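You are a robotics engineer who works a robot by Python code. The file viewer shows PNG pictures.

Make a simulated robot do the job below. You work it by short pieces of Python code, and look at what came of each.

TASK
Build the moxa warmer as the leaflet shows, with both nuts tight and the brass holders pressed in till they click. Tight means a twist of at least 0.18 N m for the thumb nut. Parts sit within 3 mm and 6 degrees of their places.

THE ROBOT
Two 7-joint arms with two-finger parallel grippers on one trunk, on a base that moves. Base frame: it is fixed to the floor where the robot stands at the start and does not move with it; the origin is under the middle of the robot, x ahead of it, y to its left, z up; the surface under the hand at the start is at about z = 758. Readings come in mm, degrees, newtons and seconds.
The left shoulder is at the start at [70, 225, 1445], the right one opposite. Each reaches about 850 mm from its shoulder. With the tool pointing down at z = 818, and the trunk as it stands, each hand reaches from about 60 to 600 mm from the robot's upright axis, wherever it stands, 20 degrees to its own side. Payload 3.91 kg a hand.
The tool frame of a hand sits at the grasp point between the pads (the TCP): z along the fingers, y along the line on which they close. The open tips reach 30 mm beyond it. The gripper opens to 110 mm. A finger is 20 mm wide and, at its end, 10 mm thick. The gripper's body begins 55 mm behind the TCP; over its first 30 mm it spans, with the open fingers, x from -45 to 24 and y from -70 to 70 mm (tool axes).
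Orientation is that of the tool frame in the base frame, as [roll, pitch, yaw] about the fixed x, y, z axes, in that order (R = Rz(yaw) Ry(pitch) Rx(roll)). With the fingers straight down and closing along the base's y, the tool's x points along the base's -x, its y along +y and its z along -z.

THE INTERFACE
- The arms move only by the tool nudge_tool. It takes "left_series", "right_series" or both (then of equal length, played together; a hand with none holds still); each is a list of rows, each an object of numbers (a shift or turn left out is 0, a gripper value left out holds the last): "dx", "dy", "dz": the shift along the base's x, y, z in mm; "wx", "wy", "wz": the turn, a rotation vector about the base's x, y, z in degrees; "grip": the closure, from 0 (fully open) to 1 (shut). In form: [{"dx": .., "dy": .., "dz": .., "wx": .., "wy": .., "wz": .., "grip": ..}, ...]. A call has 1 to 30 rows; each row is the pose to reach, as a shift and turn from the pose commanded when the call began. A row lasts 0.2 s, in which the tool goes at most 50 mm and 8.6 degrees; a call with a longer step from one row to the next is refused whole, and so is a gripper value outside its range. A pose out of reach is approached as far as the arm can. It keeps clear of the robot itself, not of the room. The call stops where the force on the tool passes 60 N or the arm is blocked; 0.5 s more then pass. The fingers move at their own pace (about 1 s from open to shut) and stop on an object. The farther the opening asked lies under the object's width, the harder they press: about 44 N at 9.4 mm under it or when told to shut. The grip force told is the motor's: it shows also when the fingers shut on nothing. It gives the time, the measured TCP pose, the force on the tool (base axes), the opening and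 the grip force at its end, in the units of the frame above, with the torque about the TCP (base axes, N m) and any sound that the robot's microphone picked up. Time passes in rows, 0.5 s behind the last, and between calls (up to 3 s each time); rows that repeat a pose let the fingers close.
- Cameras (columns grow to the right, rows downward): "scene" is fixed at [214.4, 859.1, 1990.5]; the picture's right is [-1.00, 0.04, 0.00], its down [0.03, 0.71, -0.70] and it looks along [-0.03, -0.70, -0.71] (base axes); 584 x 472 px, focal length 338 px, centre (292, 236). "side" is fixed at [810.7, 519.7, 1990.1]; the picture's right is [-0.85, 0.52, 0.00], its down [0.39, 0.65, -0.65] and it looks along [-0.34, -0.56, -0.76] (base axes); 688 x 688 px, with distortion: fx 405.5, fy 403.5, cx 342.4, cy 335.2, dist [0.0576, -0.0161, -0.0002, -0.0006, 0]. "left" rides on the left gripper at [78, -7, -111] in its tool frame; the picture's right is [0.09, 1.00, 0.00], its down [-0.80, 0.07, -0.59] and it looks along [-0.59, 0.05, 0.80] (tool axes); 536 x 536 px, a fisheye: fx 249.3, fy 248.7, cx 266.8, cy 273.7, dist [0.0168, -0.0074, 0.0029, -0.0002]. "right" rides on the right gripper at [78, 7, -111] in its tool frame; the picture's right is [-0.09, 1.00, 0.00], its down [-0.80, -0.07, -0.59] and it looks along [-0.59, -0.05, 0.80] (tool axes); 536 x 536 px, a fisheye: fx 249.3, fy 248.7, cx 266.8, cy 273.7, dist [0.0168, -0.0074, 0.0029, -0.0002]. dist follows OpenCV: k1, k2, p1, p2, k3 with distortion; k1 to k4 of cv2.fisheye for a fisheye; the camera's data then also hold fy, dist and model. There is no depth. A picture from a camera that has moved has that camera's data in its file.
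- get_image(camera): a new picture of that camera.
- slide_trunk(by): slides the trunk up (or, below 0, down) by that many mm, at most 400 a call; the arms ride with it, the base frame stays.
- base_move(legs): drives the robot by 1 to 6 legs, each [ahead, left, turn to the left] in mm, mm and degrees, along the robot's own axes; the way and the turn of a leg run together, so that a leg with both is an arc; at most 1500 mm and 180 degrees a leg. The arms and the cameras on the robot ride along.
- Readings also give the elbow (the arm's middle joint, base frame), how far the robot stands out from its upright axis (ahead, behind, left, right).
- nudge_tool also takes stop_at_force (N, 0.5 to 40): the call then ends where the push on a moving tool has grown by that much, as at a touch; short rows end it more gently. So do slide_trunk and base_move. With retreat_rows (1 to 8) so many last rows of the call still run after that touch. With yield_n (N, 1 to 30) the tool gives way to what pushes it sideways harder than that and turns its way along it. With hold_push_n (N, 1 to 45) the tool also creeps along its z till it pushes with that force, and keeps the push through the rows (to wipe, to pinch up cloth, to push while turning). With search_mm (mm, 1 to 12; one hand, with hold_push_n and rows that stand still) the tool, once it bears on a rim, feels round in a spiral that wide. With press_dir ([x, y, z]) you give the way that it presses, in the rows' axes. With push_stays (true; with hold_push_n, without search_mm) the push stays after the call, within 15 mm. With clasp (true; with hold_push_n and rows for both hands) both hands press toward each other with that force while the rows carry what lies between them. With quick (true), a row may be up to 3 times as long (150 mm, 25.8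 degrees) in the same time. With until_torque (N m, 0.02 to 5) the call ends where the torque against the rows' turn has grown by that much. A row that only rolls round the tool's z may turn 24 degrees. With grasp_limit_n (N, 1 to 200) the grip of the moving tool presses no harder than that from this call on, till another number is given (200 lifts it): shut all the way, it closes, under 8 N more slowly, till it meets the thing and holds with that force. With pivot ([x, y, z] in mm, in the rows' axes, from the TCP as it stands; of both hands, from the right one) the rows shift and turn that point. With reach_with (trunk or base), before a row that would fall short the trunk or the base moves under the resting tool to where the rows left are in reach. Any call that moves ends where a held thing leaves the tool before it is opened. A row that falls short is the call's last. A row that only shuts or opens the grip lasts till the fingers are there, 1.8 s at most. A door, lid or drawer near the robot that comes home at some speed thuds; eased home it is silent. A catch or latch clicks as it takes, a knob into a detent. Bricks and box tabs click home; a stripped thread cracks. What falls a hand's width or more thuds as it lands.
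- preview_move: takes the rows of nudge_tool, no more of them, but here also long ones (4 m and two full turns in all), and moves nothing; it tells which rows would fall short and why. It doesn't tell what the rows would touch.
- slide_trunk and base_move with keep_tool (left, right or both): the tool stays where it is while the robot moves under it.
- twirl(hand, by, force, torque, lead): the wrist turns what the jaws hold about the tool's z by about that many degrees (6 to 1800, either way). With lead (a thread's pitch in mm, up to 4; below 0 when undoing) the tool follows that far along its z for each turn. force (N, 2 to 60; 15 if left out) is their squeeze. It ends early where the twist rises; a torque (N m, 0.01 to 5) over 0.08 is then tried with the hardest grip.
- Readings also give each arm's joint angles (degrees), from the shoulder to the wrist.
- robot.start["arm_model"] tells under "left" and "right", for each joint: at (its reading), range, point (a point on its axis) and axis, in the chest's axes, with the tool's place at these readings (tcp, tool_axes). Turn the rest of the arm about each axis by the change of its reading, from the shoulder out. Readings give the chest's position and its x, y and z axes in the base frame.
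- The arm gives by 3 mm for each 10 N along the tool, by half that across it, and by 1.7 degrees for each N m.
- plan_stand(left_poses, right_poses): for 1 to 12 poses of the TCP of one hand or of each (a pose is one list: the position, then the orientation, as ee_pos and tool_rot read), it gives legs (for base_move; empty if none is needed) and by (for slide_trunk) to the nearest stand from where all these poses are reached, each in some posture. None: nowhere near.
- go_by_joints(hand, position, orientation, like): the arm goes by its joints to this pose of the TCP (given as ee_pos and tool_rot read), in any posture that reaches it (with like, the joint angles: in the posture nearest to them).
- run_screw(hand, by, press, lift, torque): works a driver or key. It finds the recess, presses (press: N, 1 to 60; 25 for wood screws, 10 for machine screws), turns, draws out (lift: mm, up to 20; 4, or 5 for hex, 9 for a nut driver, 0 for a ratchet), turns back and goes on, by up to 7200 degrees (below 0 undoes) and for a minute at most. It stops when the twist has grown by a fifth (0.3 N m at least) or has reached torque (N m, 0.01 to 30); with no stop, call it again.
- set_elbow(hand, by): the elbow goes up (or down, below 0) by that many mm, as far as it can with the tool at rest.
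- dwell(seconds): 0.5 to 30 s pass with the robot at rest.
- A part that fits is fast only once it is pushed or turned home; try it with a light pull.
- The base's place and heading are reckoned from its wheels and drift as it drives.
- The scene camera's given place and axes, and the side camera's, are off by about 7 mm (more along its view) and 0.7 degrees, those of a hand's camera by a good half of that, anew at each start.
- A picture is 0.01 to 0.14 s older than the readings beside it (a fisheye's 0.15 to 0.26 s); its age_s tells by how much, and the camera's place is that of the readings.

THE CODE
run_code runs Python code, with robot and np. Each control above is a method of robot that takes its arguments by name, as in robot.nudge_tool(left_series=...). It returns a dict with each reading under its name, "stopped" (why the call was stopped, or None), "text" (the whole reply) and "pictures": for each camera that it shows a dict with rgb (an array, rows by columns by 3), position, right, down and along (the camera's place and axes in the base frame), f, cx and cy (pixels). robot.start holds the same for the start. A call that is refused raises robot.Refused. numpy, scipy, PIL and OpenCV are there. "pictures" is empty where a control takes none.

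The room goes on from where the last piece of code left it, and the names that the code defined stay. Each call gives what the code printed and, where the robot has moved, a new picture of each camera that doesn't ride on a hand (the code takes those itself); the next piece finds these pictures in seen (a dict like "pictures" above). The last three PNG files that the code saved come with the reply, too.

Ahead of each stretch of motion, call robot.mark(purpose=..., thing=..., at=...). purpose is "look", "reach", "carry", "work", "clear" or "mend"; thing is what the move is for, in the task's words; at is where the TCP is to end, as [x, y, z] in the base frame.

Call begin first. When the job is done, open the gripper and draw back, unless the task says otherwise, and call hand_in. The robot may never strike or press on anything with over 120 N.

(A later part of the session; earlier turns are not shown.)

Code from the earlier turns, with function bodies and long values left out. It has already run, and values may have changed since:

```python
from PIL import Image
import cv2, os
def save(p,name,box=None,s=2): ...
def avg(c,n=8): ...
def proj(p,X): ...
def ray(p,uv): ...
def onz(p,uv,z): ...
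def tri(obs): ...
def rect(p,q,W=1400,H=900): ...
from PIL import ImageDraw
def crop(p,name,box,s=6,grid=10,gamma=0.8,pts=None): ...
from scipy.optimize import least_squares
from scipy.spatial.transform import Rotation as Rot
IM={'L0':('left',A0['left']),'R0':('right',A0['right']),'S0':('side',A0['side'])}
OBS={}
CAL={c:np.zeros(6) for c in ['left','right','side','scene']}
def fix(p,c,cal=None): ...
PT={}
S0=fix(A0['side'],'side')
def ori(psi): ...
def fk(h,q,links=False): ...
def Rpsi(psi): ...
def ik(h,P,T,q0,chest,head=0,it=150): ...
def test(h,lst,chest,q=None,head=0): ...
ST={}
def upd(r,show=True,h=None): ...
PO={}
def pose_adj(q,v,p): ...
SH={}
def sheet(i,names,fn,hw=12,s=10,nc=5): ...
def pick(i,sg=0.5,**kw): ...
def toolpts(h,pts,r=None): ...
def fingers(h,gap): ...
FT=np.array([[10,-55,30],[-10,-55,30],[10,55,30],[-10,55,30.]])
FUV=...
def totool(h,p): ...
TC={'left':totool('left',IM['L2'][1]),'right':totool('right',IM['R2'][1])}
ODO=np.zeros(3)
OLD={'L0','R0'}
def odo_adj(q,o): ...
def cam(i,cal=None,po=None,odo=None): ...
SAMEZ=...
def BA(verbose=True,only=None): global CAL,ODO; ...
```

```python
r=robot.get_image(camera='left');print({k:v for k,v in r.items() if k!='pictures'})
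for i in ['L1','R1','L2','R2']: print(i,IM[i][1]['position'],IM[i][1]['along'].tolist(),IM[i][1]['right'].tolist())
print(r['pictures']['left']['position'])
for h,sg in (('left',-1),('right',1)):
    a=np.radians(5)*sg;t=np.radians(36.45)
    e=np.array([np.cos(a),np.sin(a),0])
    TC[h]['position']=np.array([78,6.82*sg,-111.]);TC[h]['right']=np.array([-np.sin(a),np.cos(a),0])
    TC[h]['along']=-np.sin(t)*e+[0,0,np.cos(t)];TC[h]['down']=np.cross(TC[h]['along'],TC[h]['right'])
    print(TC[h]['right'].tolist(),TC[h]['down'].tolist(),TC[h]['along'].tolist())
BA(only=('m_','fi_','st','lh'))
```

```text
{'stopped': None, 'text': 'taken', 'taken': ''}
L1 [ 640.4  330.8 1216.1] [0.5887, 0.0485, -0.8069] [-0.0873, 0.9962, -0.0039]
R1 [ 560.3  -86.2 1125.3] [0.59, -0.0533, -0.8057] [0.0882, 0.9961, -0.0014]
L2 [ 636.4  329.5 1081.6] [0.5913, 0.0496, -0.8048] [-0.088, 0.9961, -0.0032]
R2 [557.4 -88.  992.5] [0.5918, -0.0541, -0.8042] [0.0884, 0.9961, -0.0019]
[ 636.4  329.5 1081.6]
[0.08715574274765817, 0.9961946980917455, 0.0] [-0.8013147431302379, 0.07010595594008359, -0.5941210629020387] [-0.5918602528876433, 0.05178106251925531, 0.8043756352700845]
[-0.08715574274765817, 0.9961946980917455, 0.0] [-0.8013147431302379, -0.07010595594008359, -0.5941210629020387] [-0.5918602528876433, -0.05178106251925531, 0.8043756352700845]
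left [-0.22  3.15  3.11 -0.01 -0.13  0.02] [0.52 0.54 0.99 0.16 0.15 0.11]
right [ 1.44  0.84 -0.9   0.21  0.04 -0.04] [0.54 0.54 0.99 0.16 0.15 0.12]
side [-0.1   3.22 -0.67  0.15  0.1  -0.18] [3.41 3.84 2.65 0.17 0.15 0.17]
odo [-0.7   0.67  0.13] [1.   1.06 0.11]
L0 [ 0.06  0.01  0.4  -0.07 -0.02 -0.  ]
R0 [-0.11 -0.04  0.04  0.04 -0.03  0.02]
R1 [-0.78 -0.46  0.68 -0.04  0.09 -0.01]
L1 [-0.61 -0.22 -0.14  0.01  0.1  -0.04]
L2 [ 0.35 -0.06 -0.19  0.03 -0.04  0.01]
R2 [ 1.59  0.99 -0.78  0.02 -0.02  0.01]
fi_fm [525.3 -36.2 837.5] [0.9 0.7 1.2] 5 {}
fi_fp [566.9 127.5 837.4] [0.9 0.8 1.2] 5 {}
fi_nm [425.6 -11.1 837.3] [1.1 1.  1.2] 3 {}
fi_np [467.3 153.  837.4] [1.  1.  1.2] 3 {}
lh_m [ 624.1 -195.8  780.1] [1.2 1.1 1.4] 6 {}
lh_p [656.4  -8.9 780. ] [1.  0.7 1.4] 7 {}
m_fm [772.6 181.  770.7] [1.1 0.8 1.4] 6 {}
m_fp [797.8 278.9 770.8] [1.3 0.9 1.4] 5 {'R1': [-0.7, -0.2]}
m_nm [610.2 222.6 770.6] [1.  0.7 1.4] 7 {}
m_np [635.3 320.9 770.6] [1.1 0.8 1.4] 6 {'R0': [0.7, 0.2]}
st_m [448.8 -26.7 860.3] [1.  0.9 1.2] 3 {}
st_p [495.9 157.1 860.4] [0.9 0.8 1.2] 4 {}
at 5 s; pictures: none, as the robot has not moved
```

```python
from scipy.ndimage import gaussian_filter1d
CMD={'left':np.array([714.,335.3,970,0.]),'right':np.array([637.,-95,880,0.])}
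GR={'left':0.,'right':0.}
def g_of(gap): return float(np.clip(1-gap/110,0,1))
def rows_for(h,wps,gap=None,v=40,w=7.5,blend=15,n=None,gspan=(0,1)):
    W=np.array([CMD[h]]+[np.array(p,float) for p in wps])
    seg=np.maximum(np.linalg.norm(np.diff(W[:,:3],axis=0),axis=1),np.abs(np.diff(W[:,3]))*v/w)+1e-6
    s=np.r_[0,np.cumsum(seg)];N=600;ss=np.linspace(0,s[-1],N)
    D=np.stack([np.interp(ss,s,W[:,k]) for k in range(4)],1)
    if len(W)>2 and blend:
        sg=blend/s[-1]*N;ext=np.r_[2*D[0]-D[:0:-1],D,2*D[-1]-D[-2::-1]]
        D=gaussian_filter1d(ext,sg,axis=0)[N-1:2*N-1]
    n=n or max(2,int(np.ceil(s[-1]/v+1.8)))
    vel=np.minimum(np.minimum(np.arange(1,n+1)-.3,np.arange(n,0,-1)-.4)/2.2,1);u=np.cumsum(vel)/vel.sum()
    rows=[]
    for t in u:
        d=np.array([np.interp(t*s[-1],ss,D[:,k]) for k in range(4)])-W[0]
        if t>=1-1e-9: d=W[-1]-W[0]
        row=dict(dx=float(d[0]),dy=float(d[1]),dz=float(d[2]),wz=float(d[3]))
        if gap is not None and t>=gspan[0]: row['grip']=g_of(gap)
        rows.append(row)
    return rows,W[-1]
def psi_of(h): return (ST[h+'_tool_rot'][2]-180+180)%360-180
def brief(r,h):
    print(h,'t',r['time'],'pos',r[h+'_ee_pos'],'rot',r[h+'_tool_rot'],'F',r[h+'_wrist_force'],'T',r[h+'_wrist_torque'],'gap',r[h+'_finger_gap'],r[h+'_finger_force'],'q',r[h+'_joint angles'],'chest z',r['chest position'][2])
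    for l in r['text'].split('\n'):
        if not l.startswith(tuple(a+b for a in('left_','right_') for b in('ee_pos','tool_rot','wrist_force:','wrist_torque:','finger','joint','elbow'))+('stands out','chest','trunk travel','robot x','time')): print('  >',l)
def go(h,wps,gap=None,v=40,w=7.5,blend=15,n=None,gspan=(0,1),**kw):
    rows,end=rows_for(h,wps,gap,v,w,blend,n,gspan)
    r=upd(robot.nudge_tool(**{h+'_series':rows},**kw),False);brief(r,h)
    CMD[h]=end.copy() if not r['stopped'] else np.r_[r[h+'_ee_pos'],psi_of(h)]
    print('  cmd',CMD[h],'stopped',r['stopped']);return r
def prev(h,wps,**k):
    rows,end=rows_for(h,wps,**k);print(len(rows),robot.preview_move(**{h+'_series':rows})['text'])
def snap(i,h,n=4):
    IM[i]=(h,avg(h,n));SN[i]=dict(ST);SN[i]['cmd']={k:v.copy() for k,v in CMD.items()};return IM[i][1]
SN={}
robot.mark(purpose='reach',thing='mesh screen',at=[704,251,804])
go('left',[[704,251,845,-14.4]],gap=40)
save(snap('L3','left'),'a.png')
sheet('L3','m_nm m_np m_fm m_fp nA nB mat_fp lh_p lc_fp h3'.split(),'b.png',nc=5,hw=16,s=8)
```

```text
left t 7.1 pos [703.3, 250.4, 845.9] rot [-179.9, 0.1, 165.7] F [0.6, 0.0, -0.4] T [0.0, 0.0, -0.01] gap 39.6 0.0 q [71.5, 39.7, -100.1, 81.2, -65.7, -10.8, 116.1] chest z 1310.2
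  > left joints allow a turn about the tool's z of: [310.0, -60.0]
  cmd [704.  251.  845.  -14.4] stopped None
at 7 s; pictures: scene, side, a.png, b.png
```

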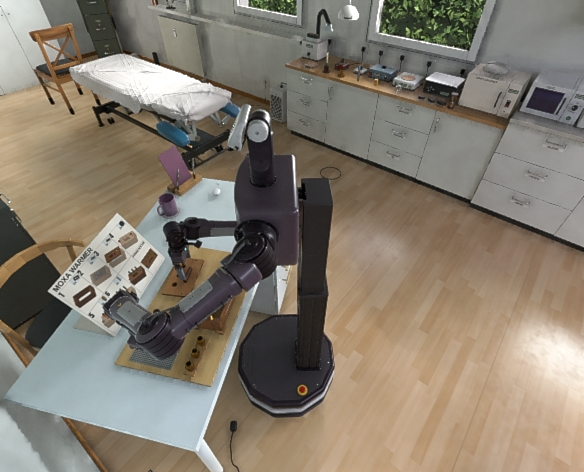

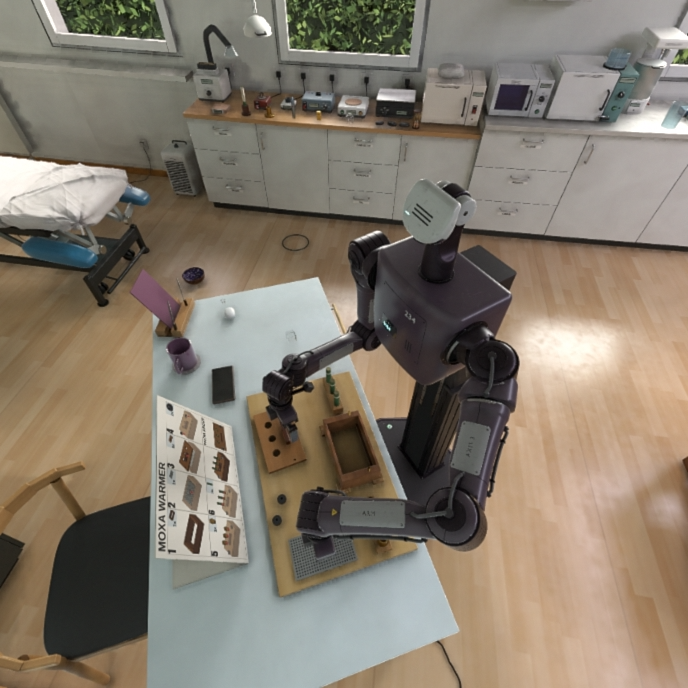

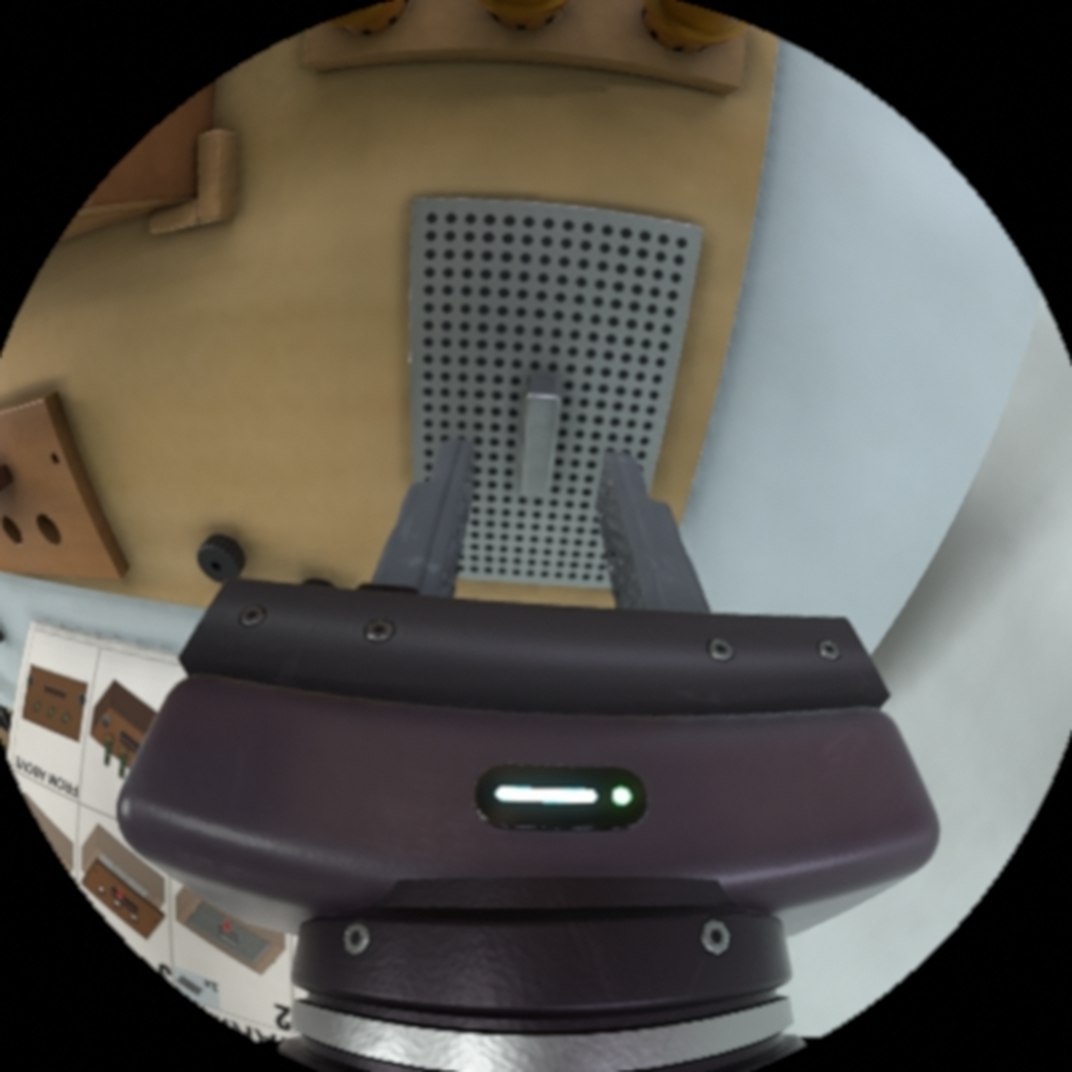

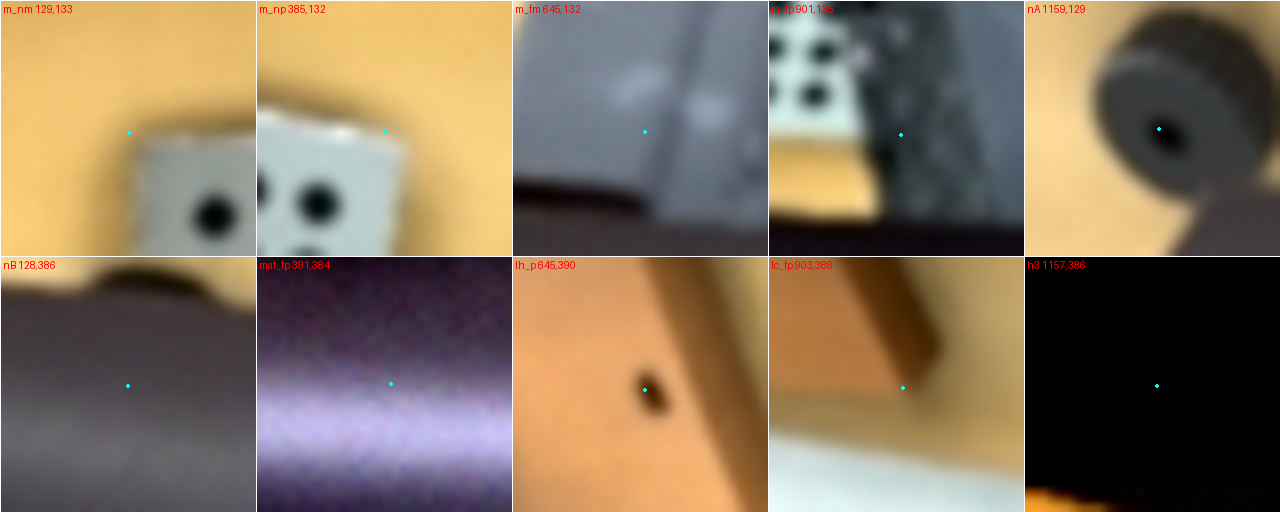

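```python
pick('L3',m_nm=(135,139),m_np=(406,142),nA=(1167,136),lh_p=(652,394),lc_fp=(909,396))
def toolpose(i,q=None):
    h=IM[i][0];q=q or cam(i);t=fix(TC[h],h)
    Rc=np.stack([q['right'],q['down'],q['along']],1);Rt=np.stack([t['right'],t['down'],t['along']],1)
    R=Rc@Rt.T;return q['position']-R@t['position'],R
def showtool(i):
    p,R=toolpose(i);e=Rot.from_matrix(R).as_euler('xyz',degrees=True);psi=(e[2]+360)%360-180
    print(i,'tool',p.round(1),'psi',round(psi,2),'zaxis',np.degrees(R[:2,2]).round(2),'| read',SN[i][IM[i][0]+'_ee_pos'],'cmd',SN[i]['cmd'][IM[i][0]]);return np.r_[p,psi]
BA(only=('m_','fi_'))
showtool('L3')
def ortho(p,c,z,half,s,fn,ang=0,grid=10,pts=None,gamma=.8):
    hx,hy=half if hasattr(half,'__len__') else (half,half)
    a=np.radians(ang);ex=np.array([np.cos(a),np.sin(a),0]);ey=np.array([-np.sin(a),np.cos(a),0])
    U,V=np.meshgrid(np.arange(-hy*s,hy*s+1)/s,np.arange(-hx*s,hx*s+1)/s)
    X=np.array([c[0],c[1],z])+V[...,None]*ex+U[...,None]*ey
    uv=proj(p,X).astype(np.float32)
    im=cv2.remap(p['rgb'],uv[...,0],uv[...,1],cv2.INTER_CUBIC);raw=im
    im=Image.fromarray((255*(im/255.)**gamma).astype(np.uint8));d=ImageDraw.Draw(im)
    if grid:
        for u in range(-(hy//grid)*grid,hy+1,grid):
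            d.text(((u+hy)*s,2),str(u),fill=(255,0,0))
            for v in range(-(hx//grid)*grid,hx+1,grid):
                x,y=(u+hy)*s,(v+hx)*s;k=3 if u==0 and v==0 else .6;d.rectangle([x-k,y-k,x+k,y+k],outline=(0,255,255))
        for v in range(-(hx//grid)*grid,hx+1,grid): d.text((2,(v+hx)*s),str(v),fill=(255,0,0))
    if fn: im.save(fn)
    return im,raw
mc=np.mean([PT[n] for n in('m_nm','m_np','m_fm','m_fp')],0);print(mc)
fc=np.mean([PT[n] for n in('fi_nm','fi_np','fi_fm','fi_fp')],0);print(fc)
ortho(cam('L3'),mc,mc[2],(95,62),6,'a.png',ang=-14.4)
ortho(cam('R1'),fc,fc[2],(70,115),5,'b.png',ang=-14.3)
ortho(cam('R0'),fc,fc[2],(70,115),5,'c.png',ang=-14.3)
```

```text
left [-0.22  2.93  3.13 -0.08 -0.14  0.03] [0.51 0.5  0.98 0.15 0.14 0.11]
right [ 1.38  0.73 -0.82  0.17  0.07  0.01] [0.53 0.53 0.96 0.15 0.15 0.12]
side [-0.11  3.18 -0.34  0.14  0.1  -0.17] [3.4  3.82 2.55 0.17 0.15 0.16]
odo [-0.42  0.99  0.12] [0.95 1.04 0.1 ]
L0 [ 0.08  0.02  0.42 -0.06 -0.02 -0.  ]
R0 [-0.11 -0.04 -0.01  0.03 -0.03  0.02]
R1 [-0.62 -0.35  0.73 -0.03  0.08 -0.01]
L1 [-0.55 -0.1  -0.04  0.02  0.09 -0.03]
L2 [ 0.52  0.08 -0.03  0.04 -0.07  0.02]
R2 [ 1.92  1.23 -0.66  0.03 -0.03  0.01]
L3 [-0.29 -0.45 -0.3  -0.05  0.03 -0.02]
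fi_fm [525.7 -35.9 837.5] [0.8 0.7 1.1] 5 {}
fi_fp [567.4 127.9 837.4] [0.8 0.7 1.1] 5 {}
fi_nm [426.1 -10.7 837.4] [1.  1.  1.1] 3 {}
fi_np [467.9 153.4 837.4] [0.9 0.9 1.1] 3 {}
m_fm [773.  181.3 771.3] [1.  0.8 1.3] 6 {}
m_fp [798.3 279.1 771.4] [1.1 0.8 1.3] 5 {'R1': [-0.7, -0.3]}
m_nm [610.8 222.7 771.1] [0.8 0.6 1.3] 8 {}
m_np [636.  321.4 771.2] [0.8 0.7 1.3] 7 {'R0': [0.8, 0.2]}
L3 tool [704.2 251.  845.6] psi -14.33 zaxis [ 0.01 -0.2 ] | read [703.3, 250.4, 845.9] cmd [704.  251.  845.  -14.4]
[704.5  251.15 771.23]
[496.75  58.67 837.42]
at 7 s; pictures: a.png, b.png, c.png
```

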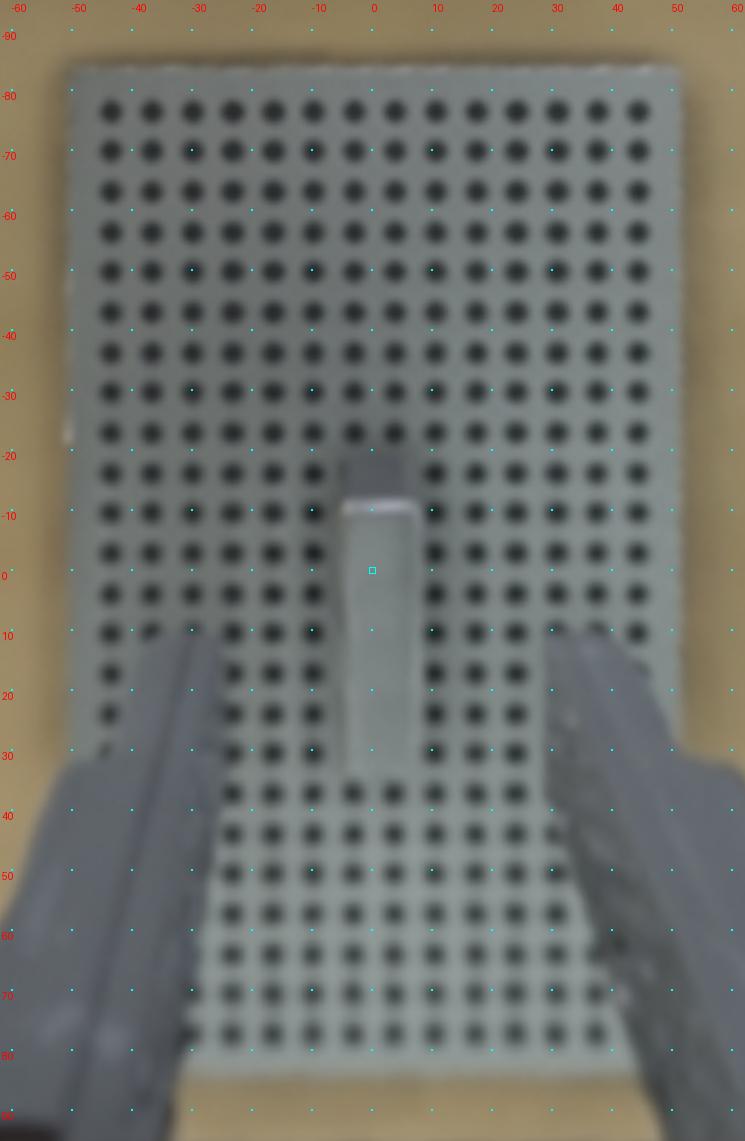

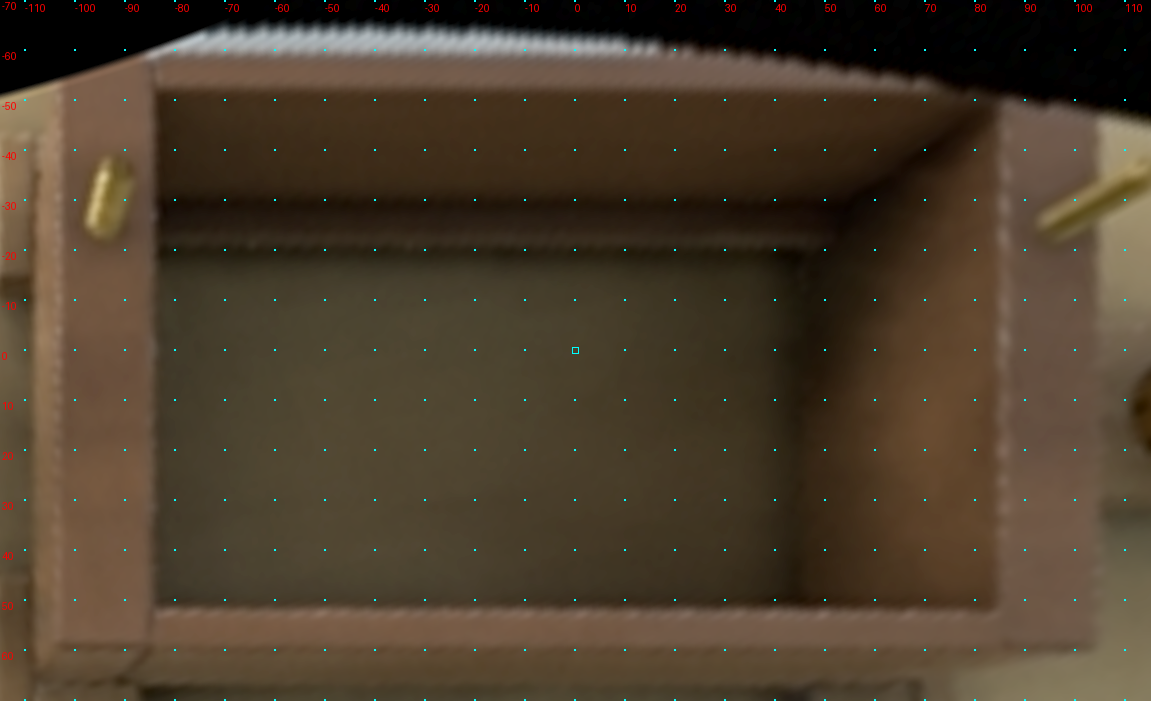

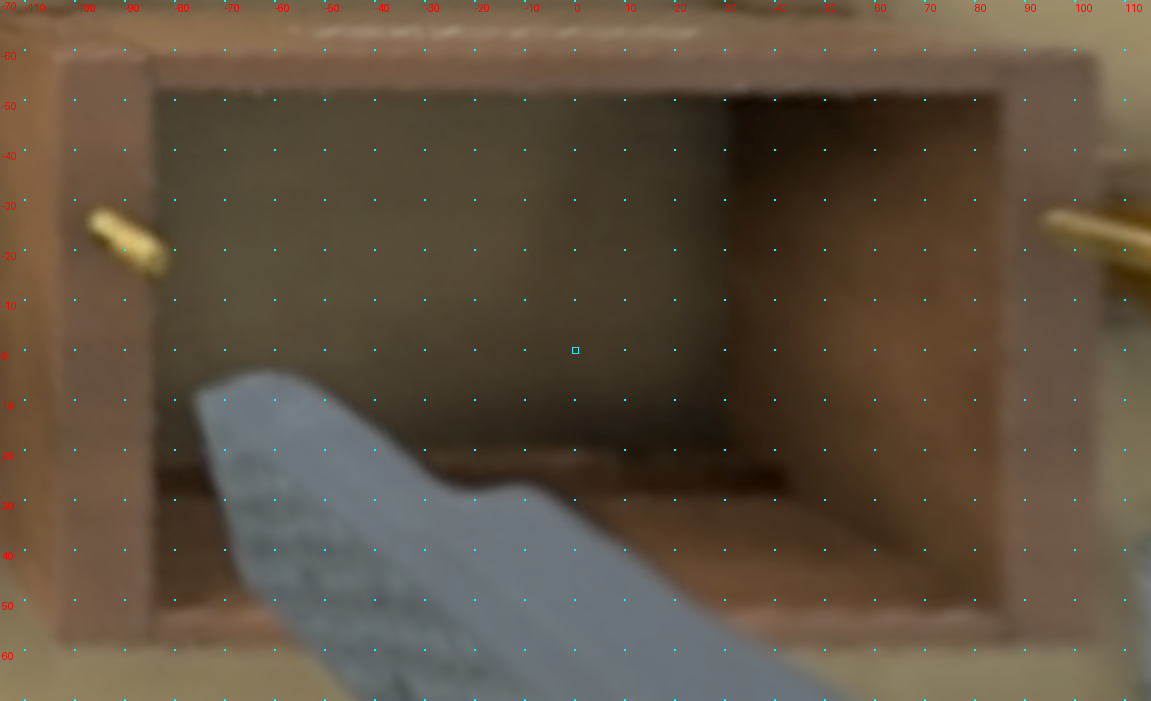

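```python
def grip(h,gap,n=1,**kw):
    r=upd(robot.nudge_tool(**{h+'_series':[dict(grip=g_of(gap))]*n},**kw),False);brief(r,h);return r
r=go('left',[[704.3,251.3,804.5,-14.4]],v=20)
if not r['stopped']:
    grip('left',0)
    save(snap('L4','left'),'a.png')
    prev('left',[[704.3,251.3,860,-14.4],[660,210,920,-32],[496.8,58.7,920,-104.3],[496.8,58.7,884,-104.3]])
```

```text
left t 8.3 pos [704.5, 249.5, 805.1] rot [-179.9, 0.0, 165.7] F [0.3, -1.1, 0.4] T [0.01, 0.01, 0.01] gap 39.6 0.0 q [67.4, 36.5, -101.2, 74.7, -61.1, -11.1, 112.8] chest z 1310.3
  > left joints allow a turn about the tool's z of: [310.0, -70.0]
  cmd [704.3 251.3 804.5 -14.4] stopped None
left t 9.0 pos [704.5, 249.2, 805.1] rot [-179.9, 0.0, 165.7] F [-0.6, 0.7, 1.6] T [-0.01, 0.03, 0.01] gap 10.9 43.5 q [67.4, 36.4, -101.2, 74.6, -61.2, -11.0, 112.8] chest z 1310.3
  > left_mean force: [0.06, -0.06, -0.07]
  > right_mean force: [0.17, 0.07, 0.07]
  > left joints allow a turn about the tool's z of: [310.0, -70.0]
17 every row is in reach
at 9 s; pictures: scene, side, a.png
```

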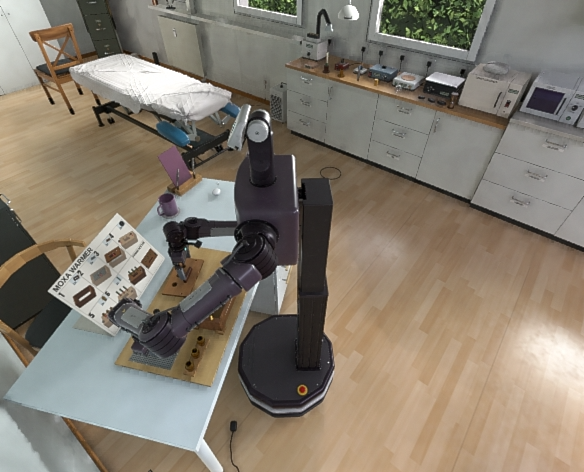

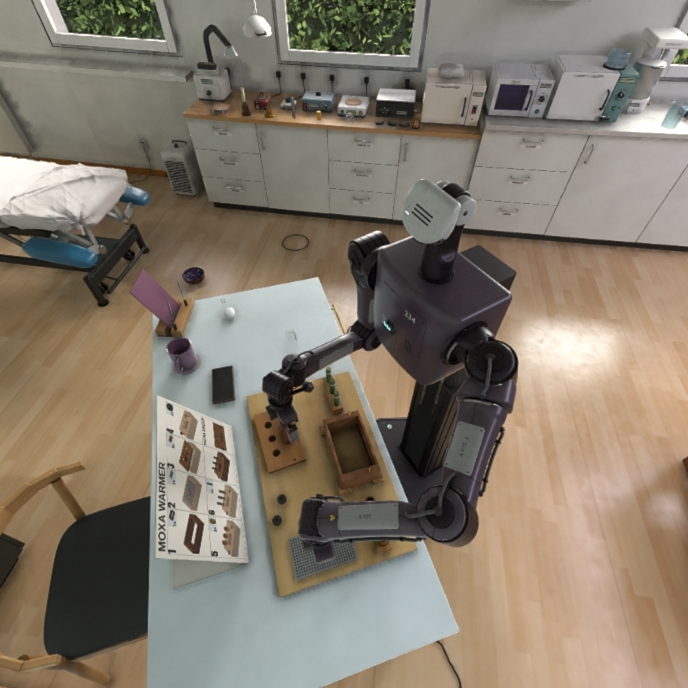

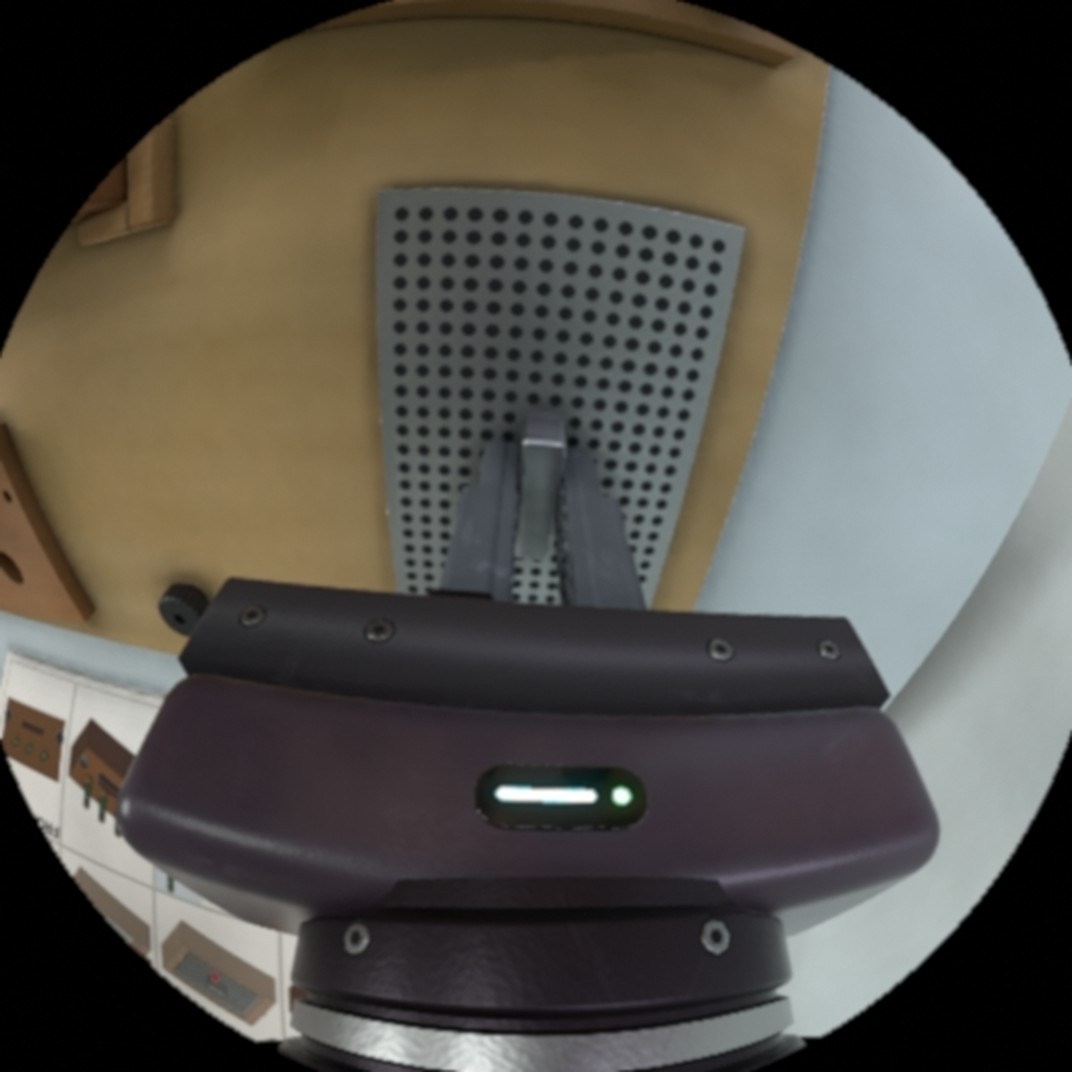

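```python
robot.mark(purpose='carry',thing='mesh screen',at=[497,59,823])
r=go('left',[[704.3,251.3,860,-14.4],[660,210,920,-32],[496.8,58.7,925,-104.3],[496.8,58.7,884,-104.3]],blend=10)
save(snap('L5','left'),'a.png');save(snap('R5','right'),'b.png')
```

```text
left t 12.9 pos [496.2, 55.3, 887.1] rot [-179.7, -0.2, 75.8] F [-0.1, -0.5, -1.4] T [0.02, -0.04, 0.01] gap 10.9 44.0 q [82.0, 13.3, -116.6, 114.4, -67.1, -18.6, 85.0] chest z 1309.5
  > left joints allow a turn about the tool's z of: [270.0, -90.0]
  cmd [ 496.8   58.7  884.  -104.3] stopped None
at 13 s; pictures: scene, side, a.png, b.png
```

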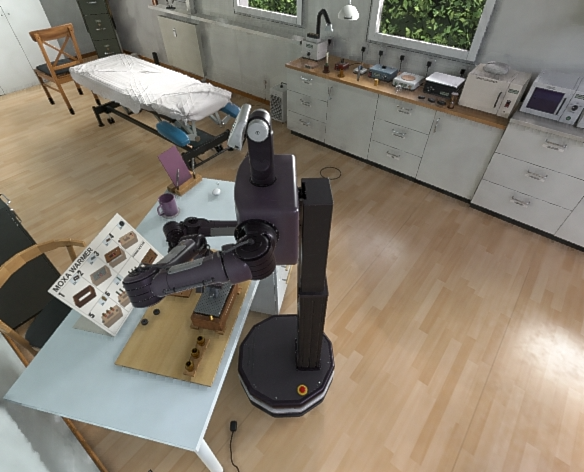

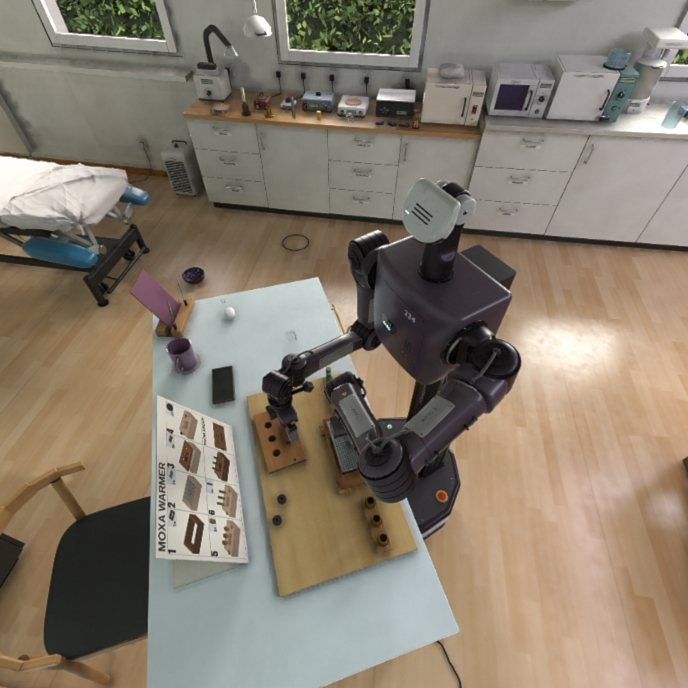

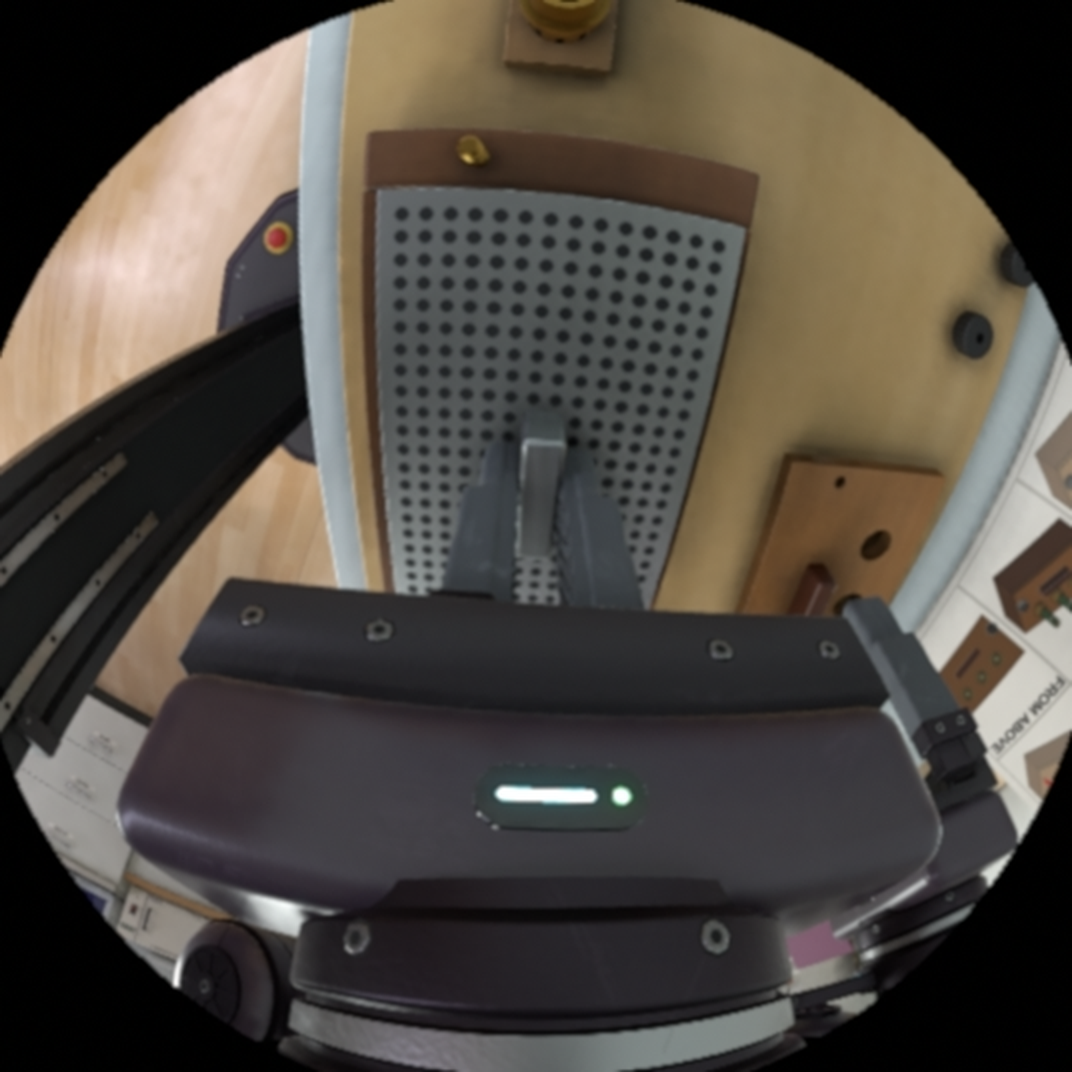

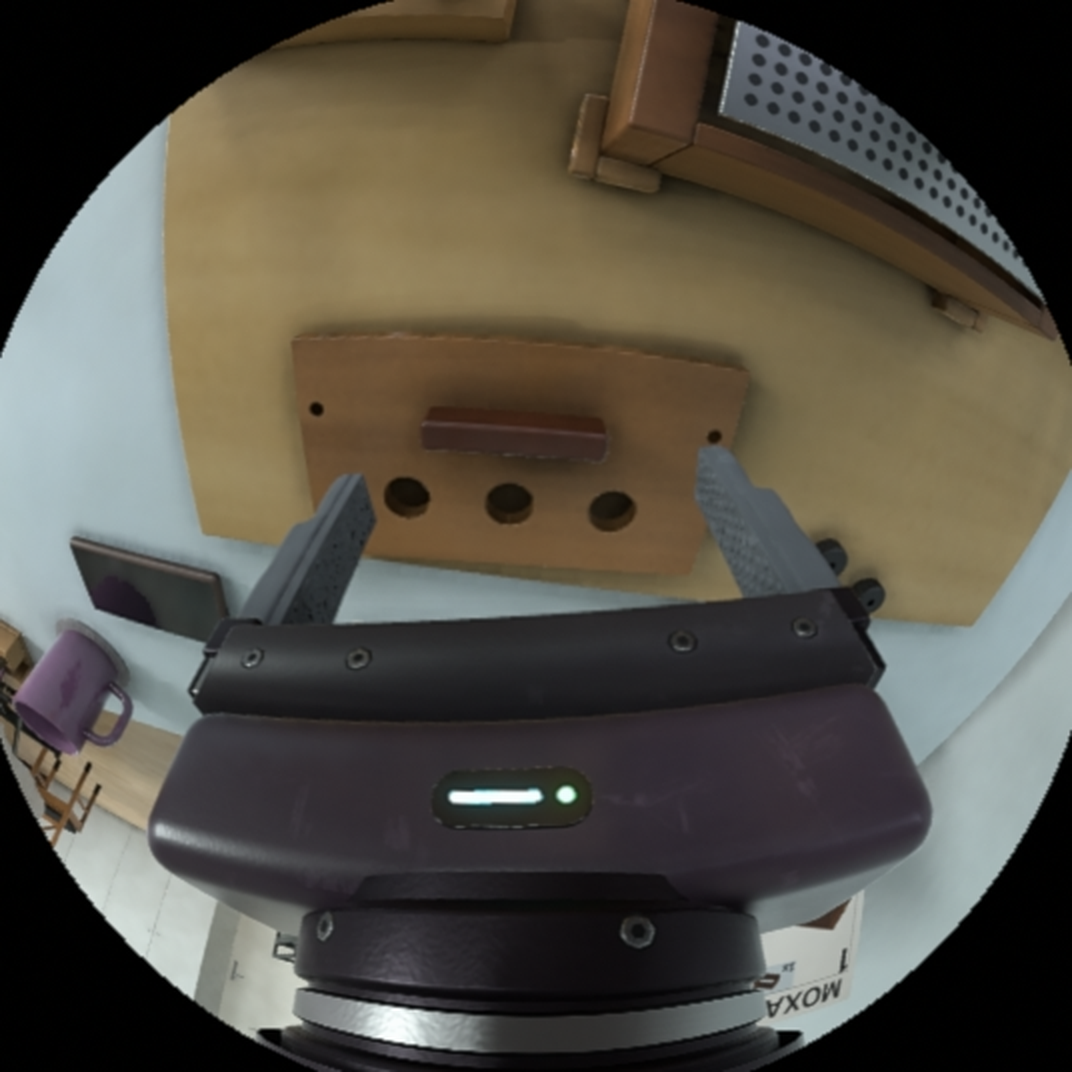

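```python
PT['fo_np']=fc+np.array([0.969,-.247,0])*-59.5+np.array([.247,.969,0])*104
sheet('L5','st_p sb_p fo_np fo_fp nA lh_p lb3 lc_np lc_fp'.split(),'a.png',nc=5,hw=16,s=8)
ortho(cam('L5'),fc,fc[2],(70,115),5,'b.png',ang=-14.3)
ortho(cam('L5'),fc,853,(70,115),5,'c.png',ang=-14.3)
showtool('L5')
```

```text
L5 tool [496.2  57.8 887.4] psi -104.14 zaxis [-0.08  0.2 ] | read [496.2, 55.3, 887.1] cmd [ 496.8   58.7  884.  -104.3]
at 13 s; pictures: a.png, b.png, c.png
```

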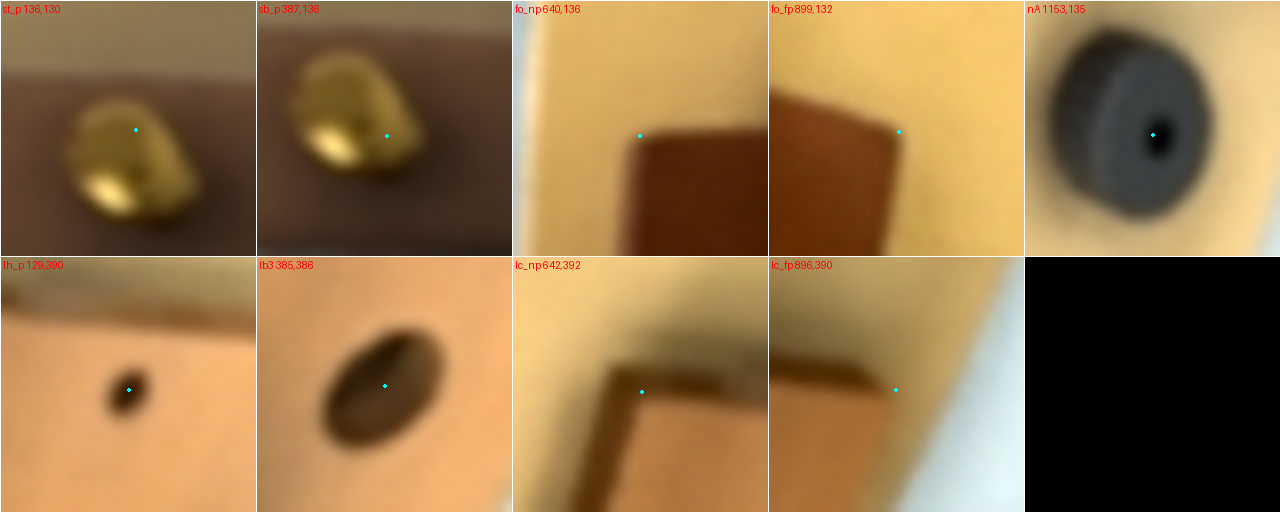

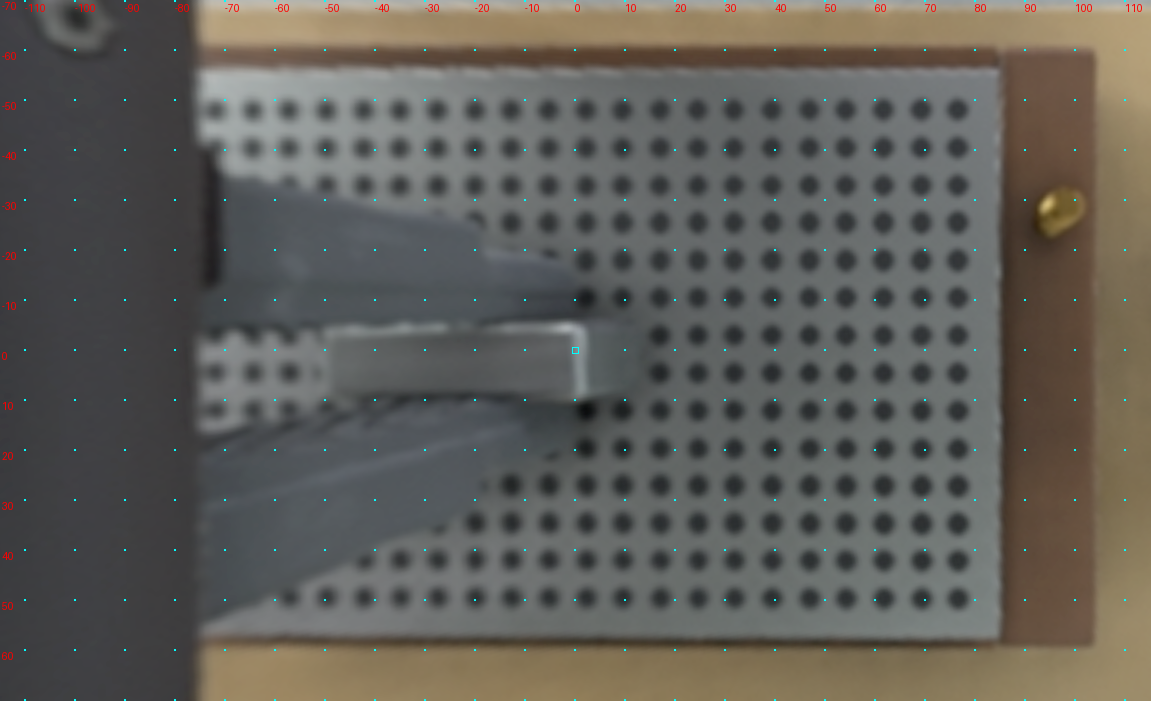

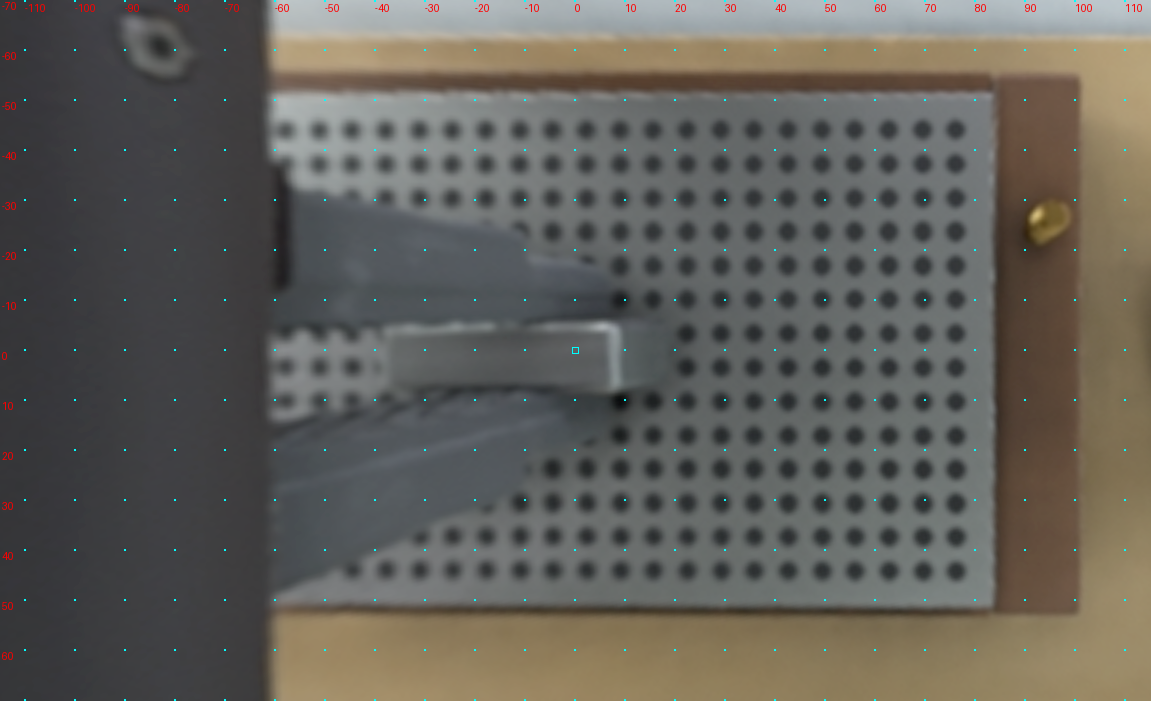

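```python
r=go('left',[[496.5,59.2,872,-104.3],[496.5,59.2,816,-104.3]],v=6,blend=2,stop_at_force=5)
save(snap('L6','left'),'a.png')
```

```text
left t 16.2 pos [496.2, 57.7, 825.5] rot [-179.8, -0.2, 75.7] F [-0.5, -0.4, -0.4] T [-0.07, -0.02, -0.02] gap 10.9 44.1 q [75.2, 12.2, -121.3, 105.9, -60.2, -23.2, 77.5] chest z 1309.4
  > left joints allow a turn about the tool's z of: [260.0, -110.0]
  > stopped in row 13 (left hand): the force on the tool changed by as much as was asked; the commanded pose now lies on the row's line, as far along as the tool got
  cmd [ 496.2   57.7  825.5 -104.3] stopped stopped in row 13 (left hand): the force on the tool changed by as much as was asked; the commanded pose now lies on the row's line, as far along as the tool got
at 16 s; pictures: scene, side, a.png
```

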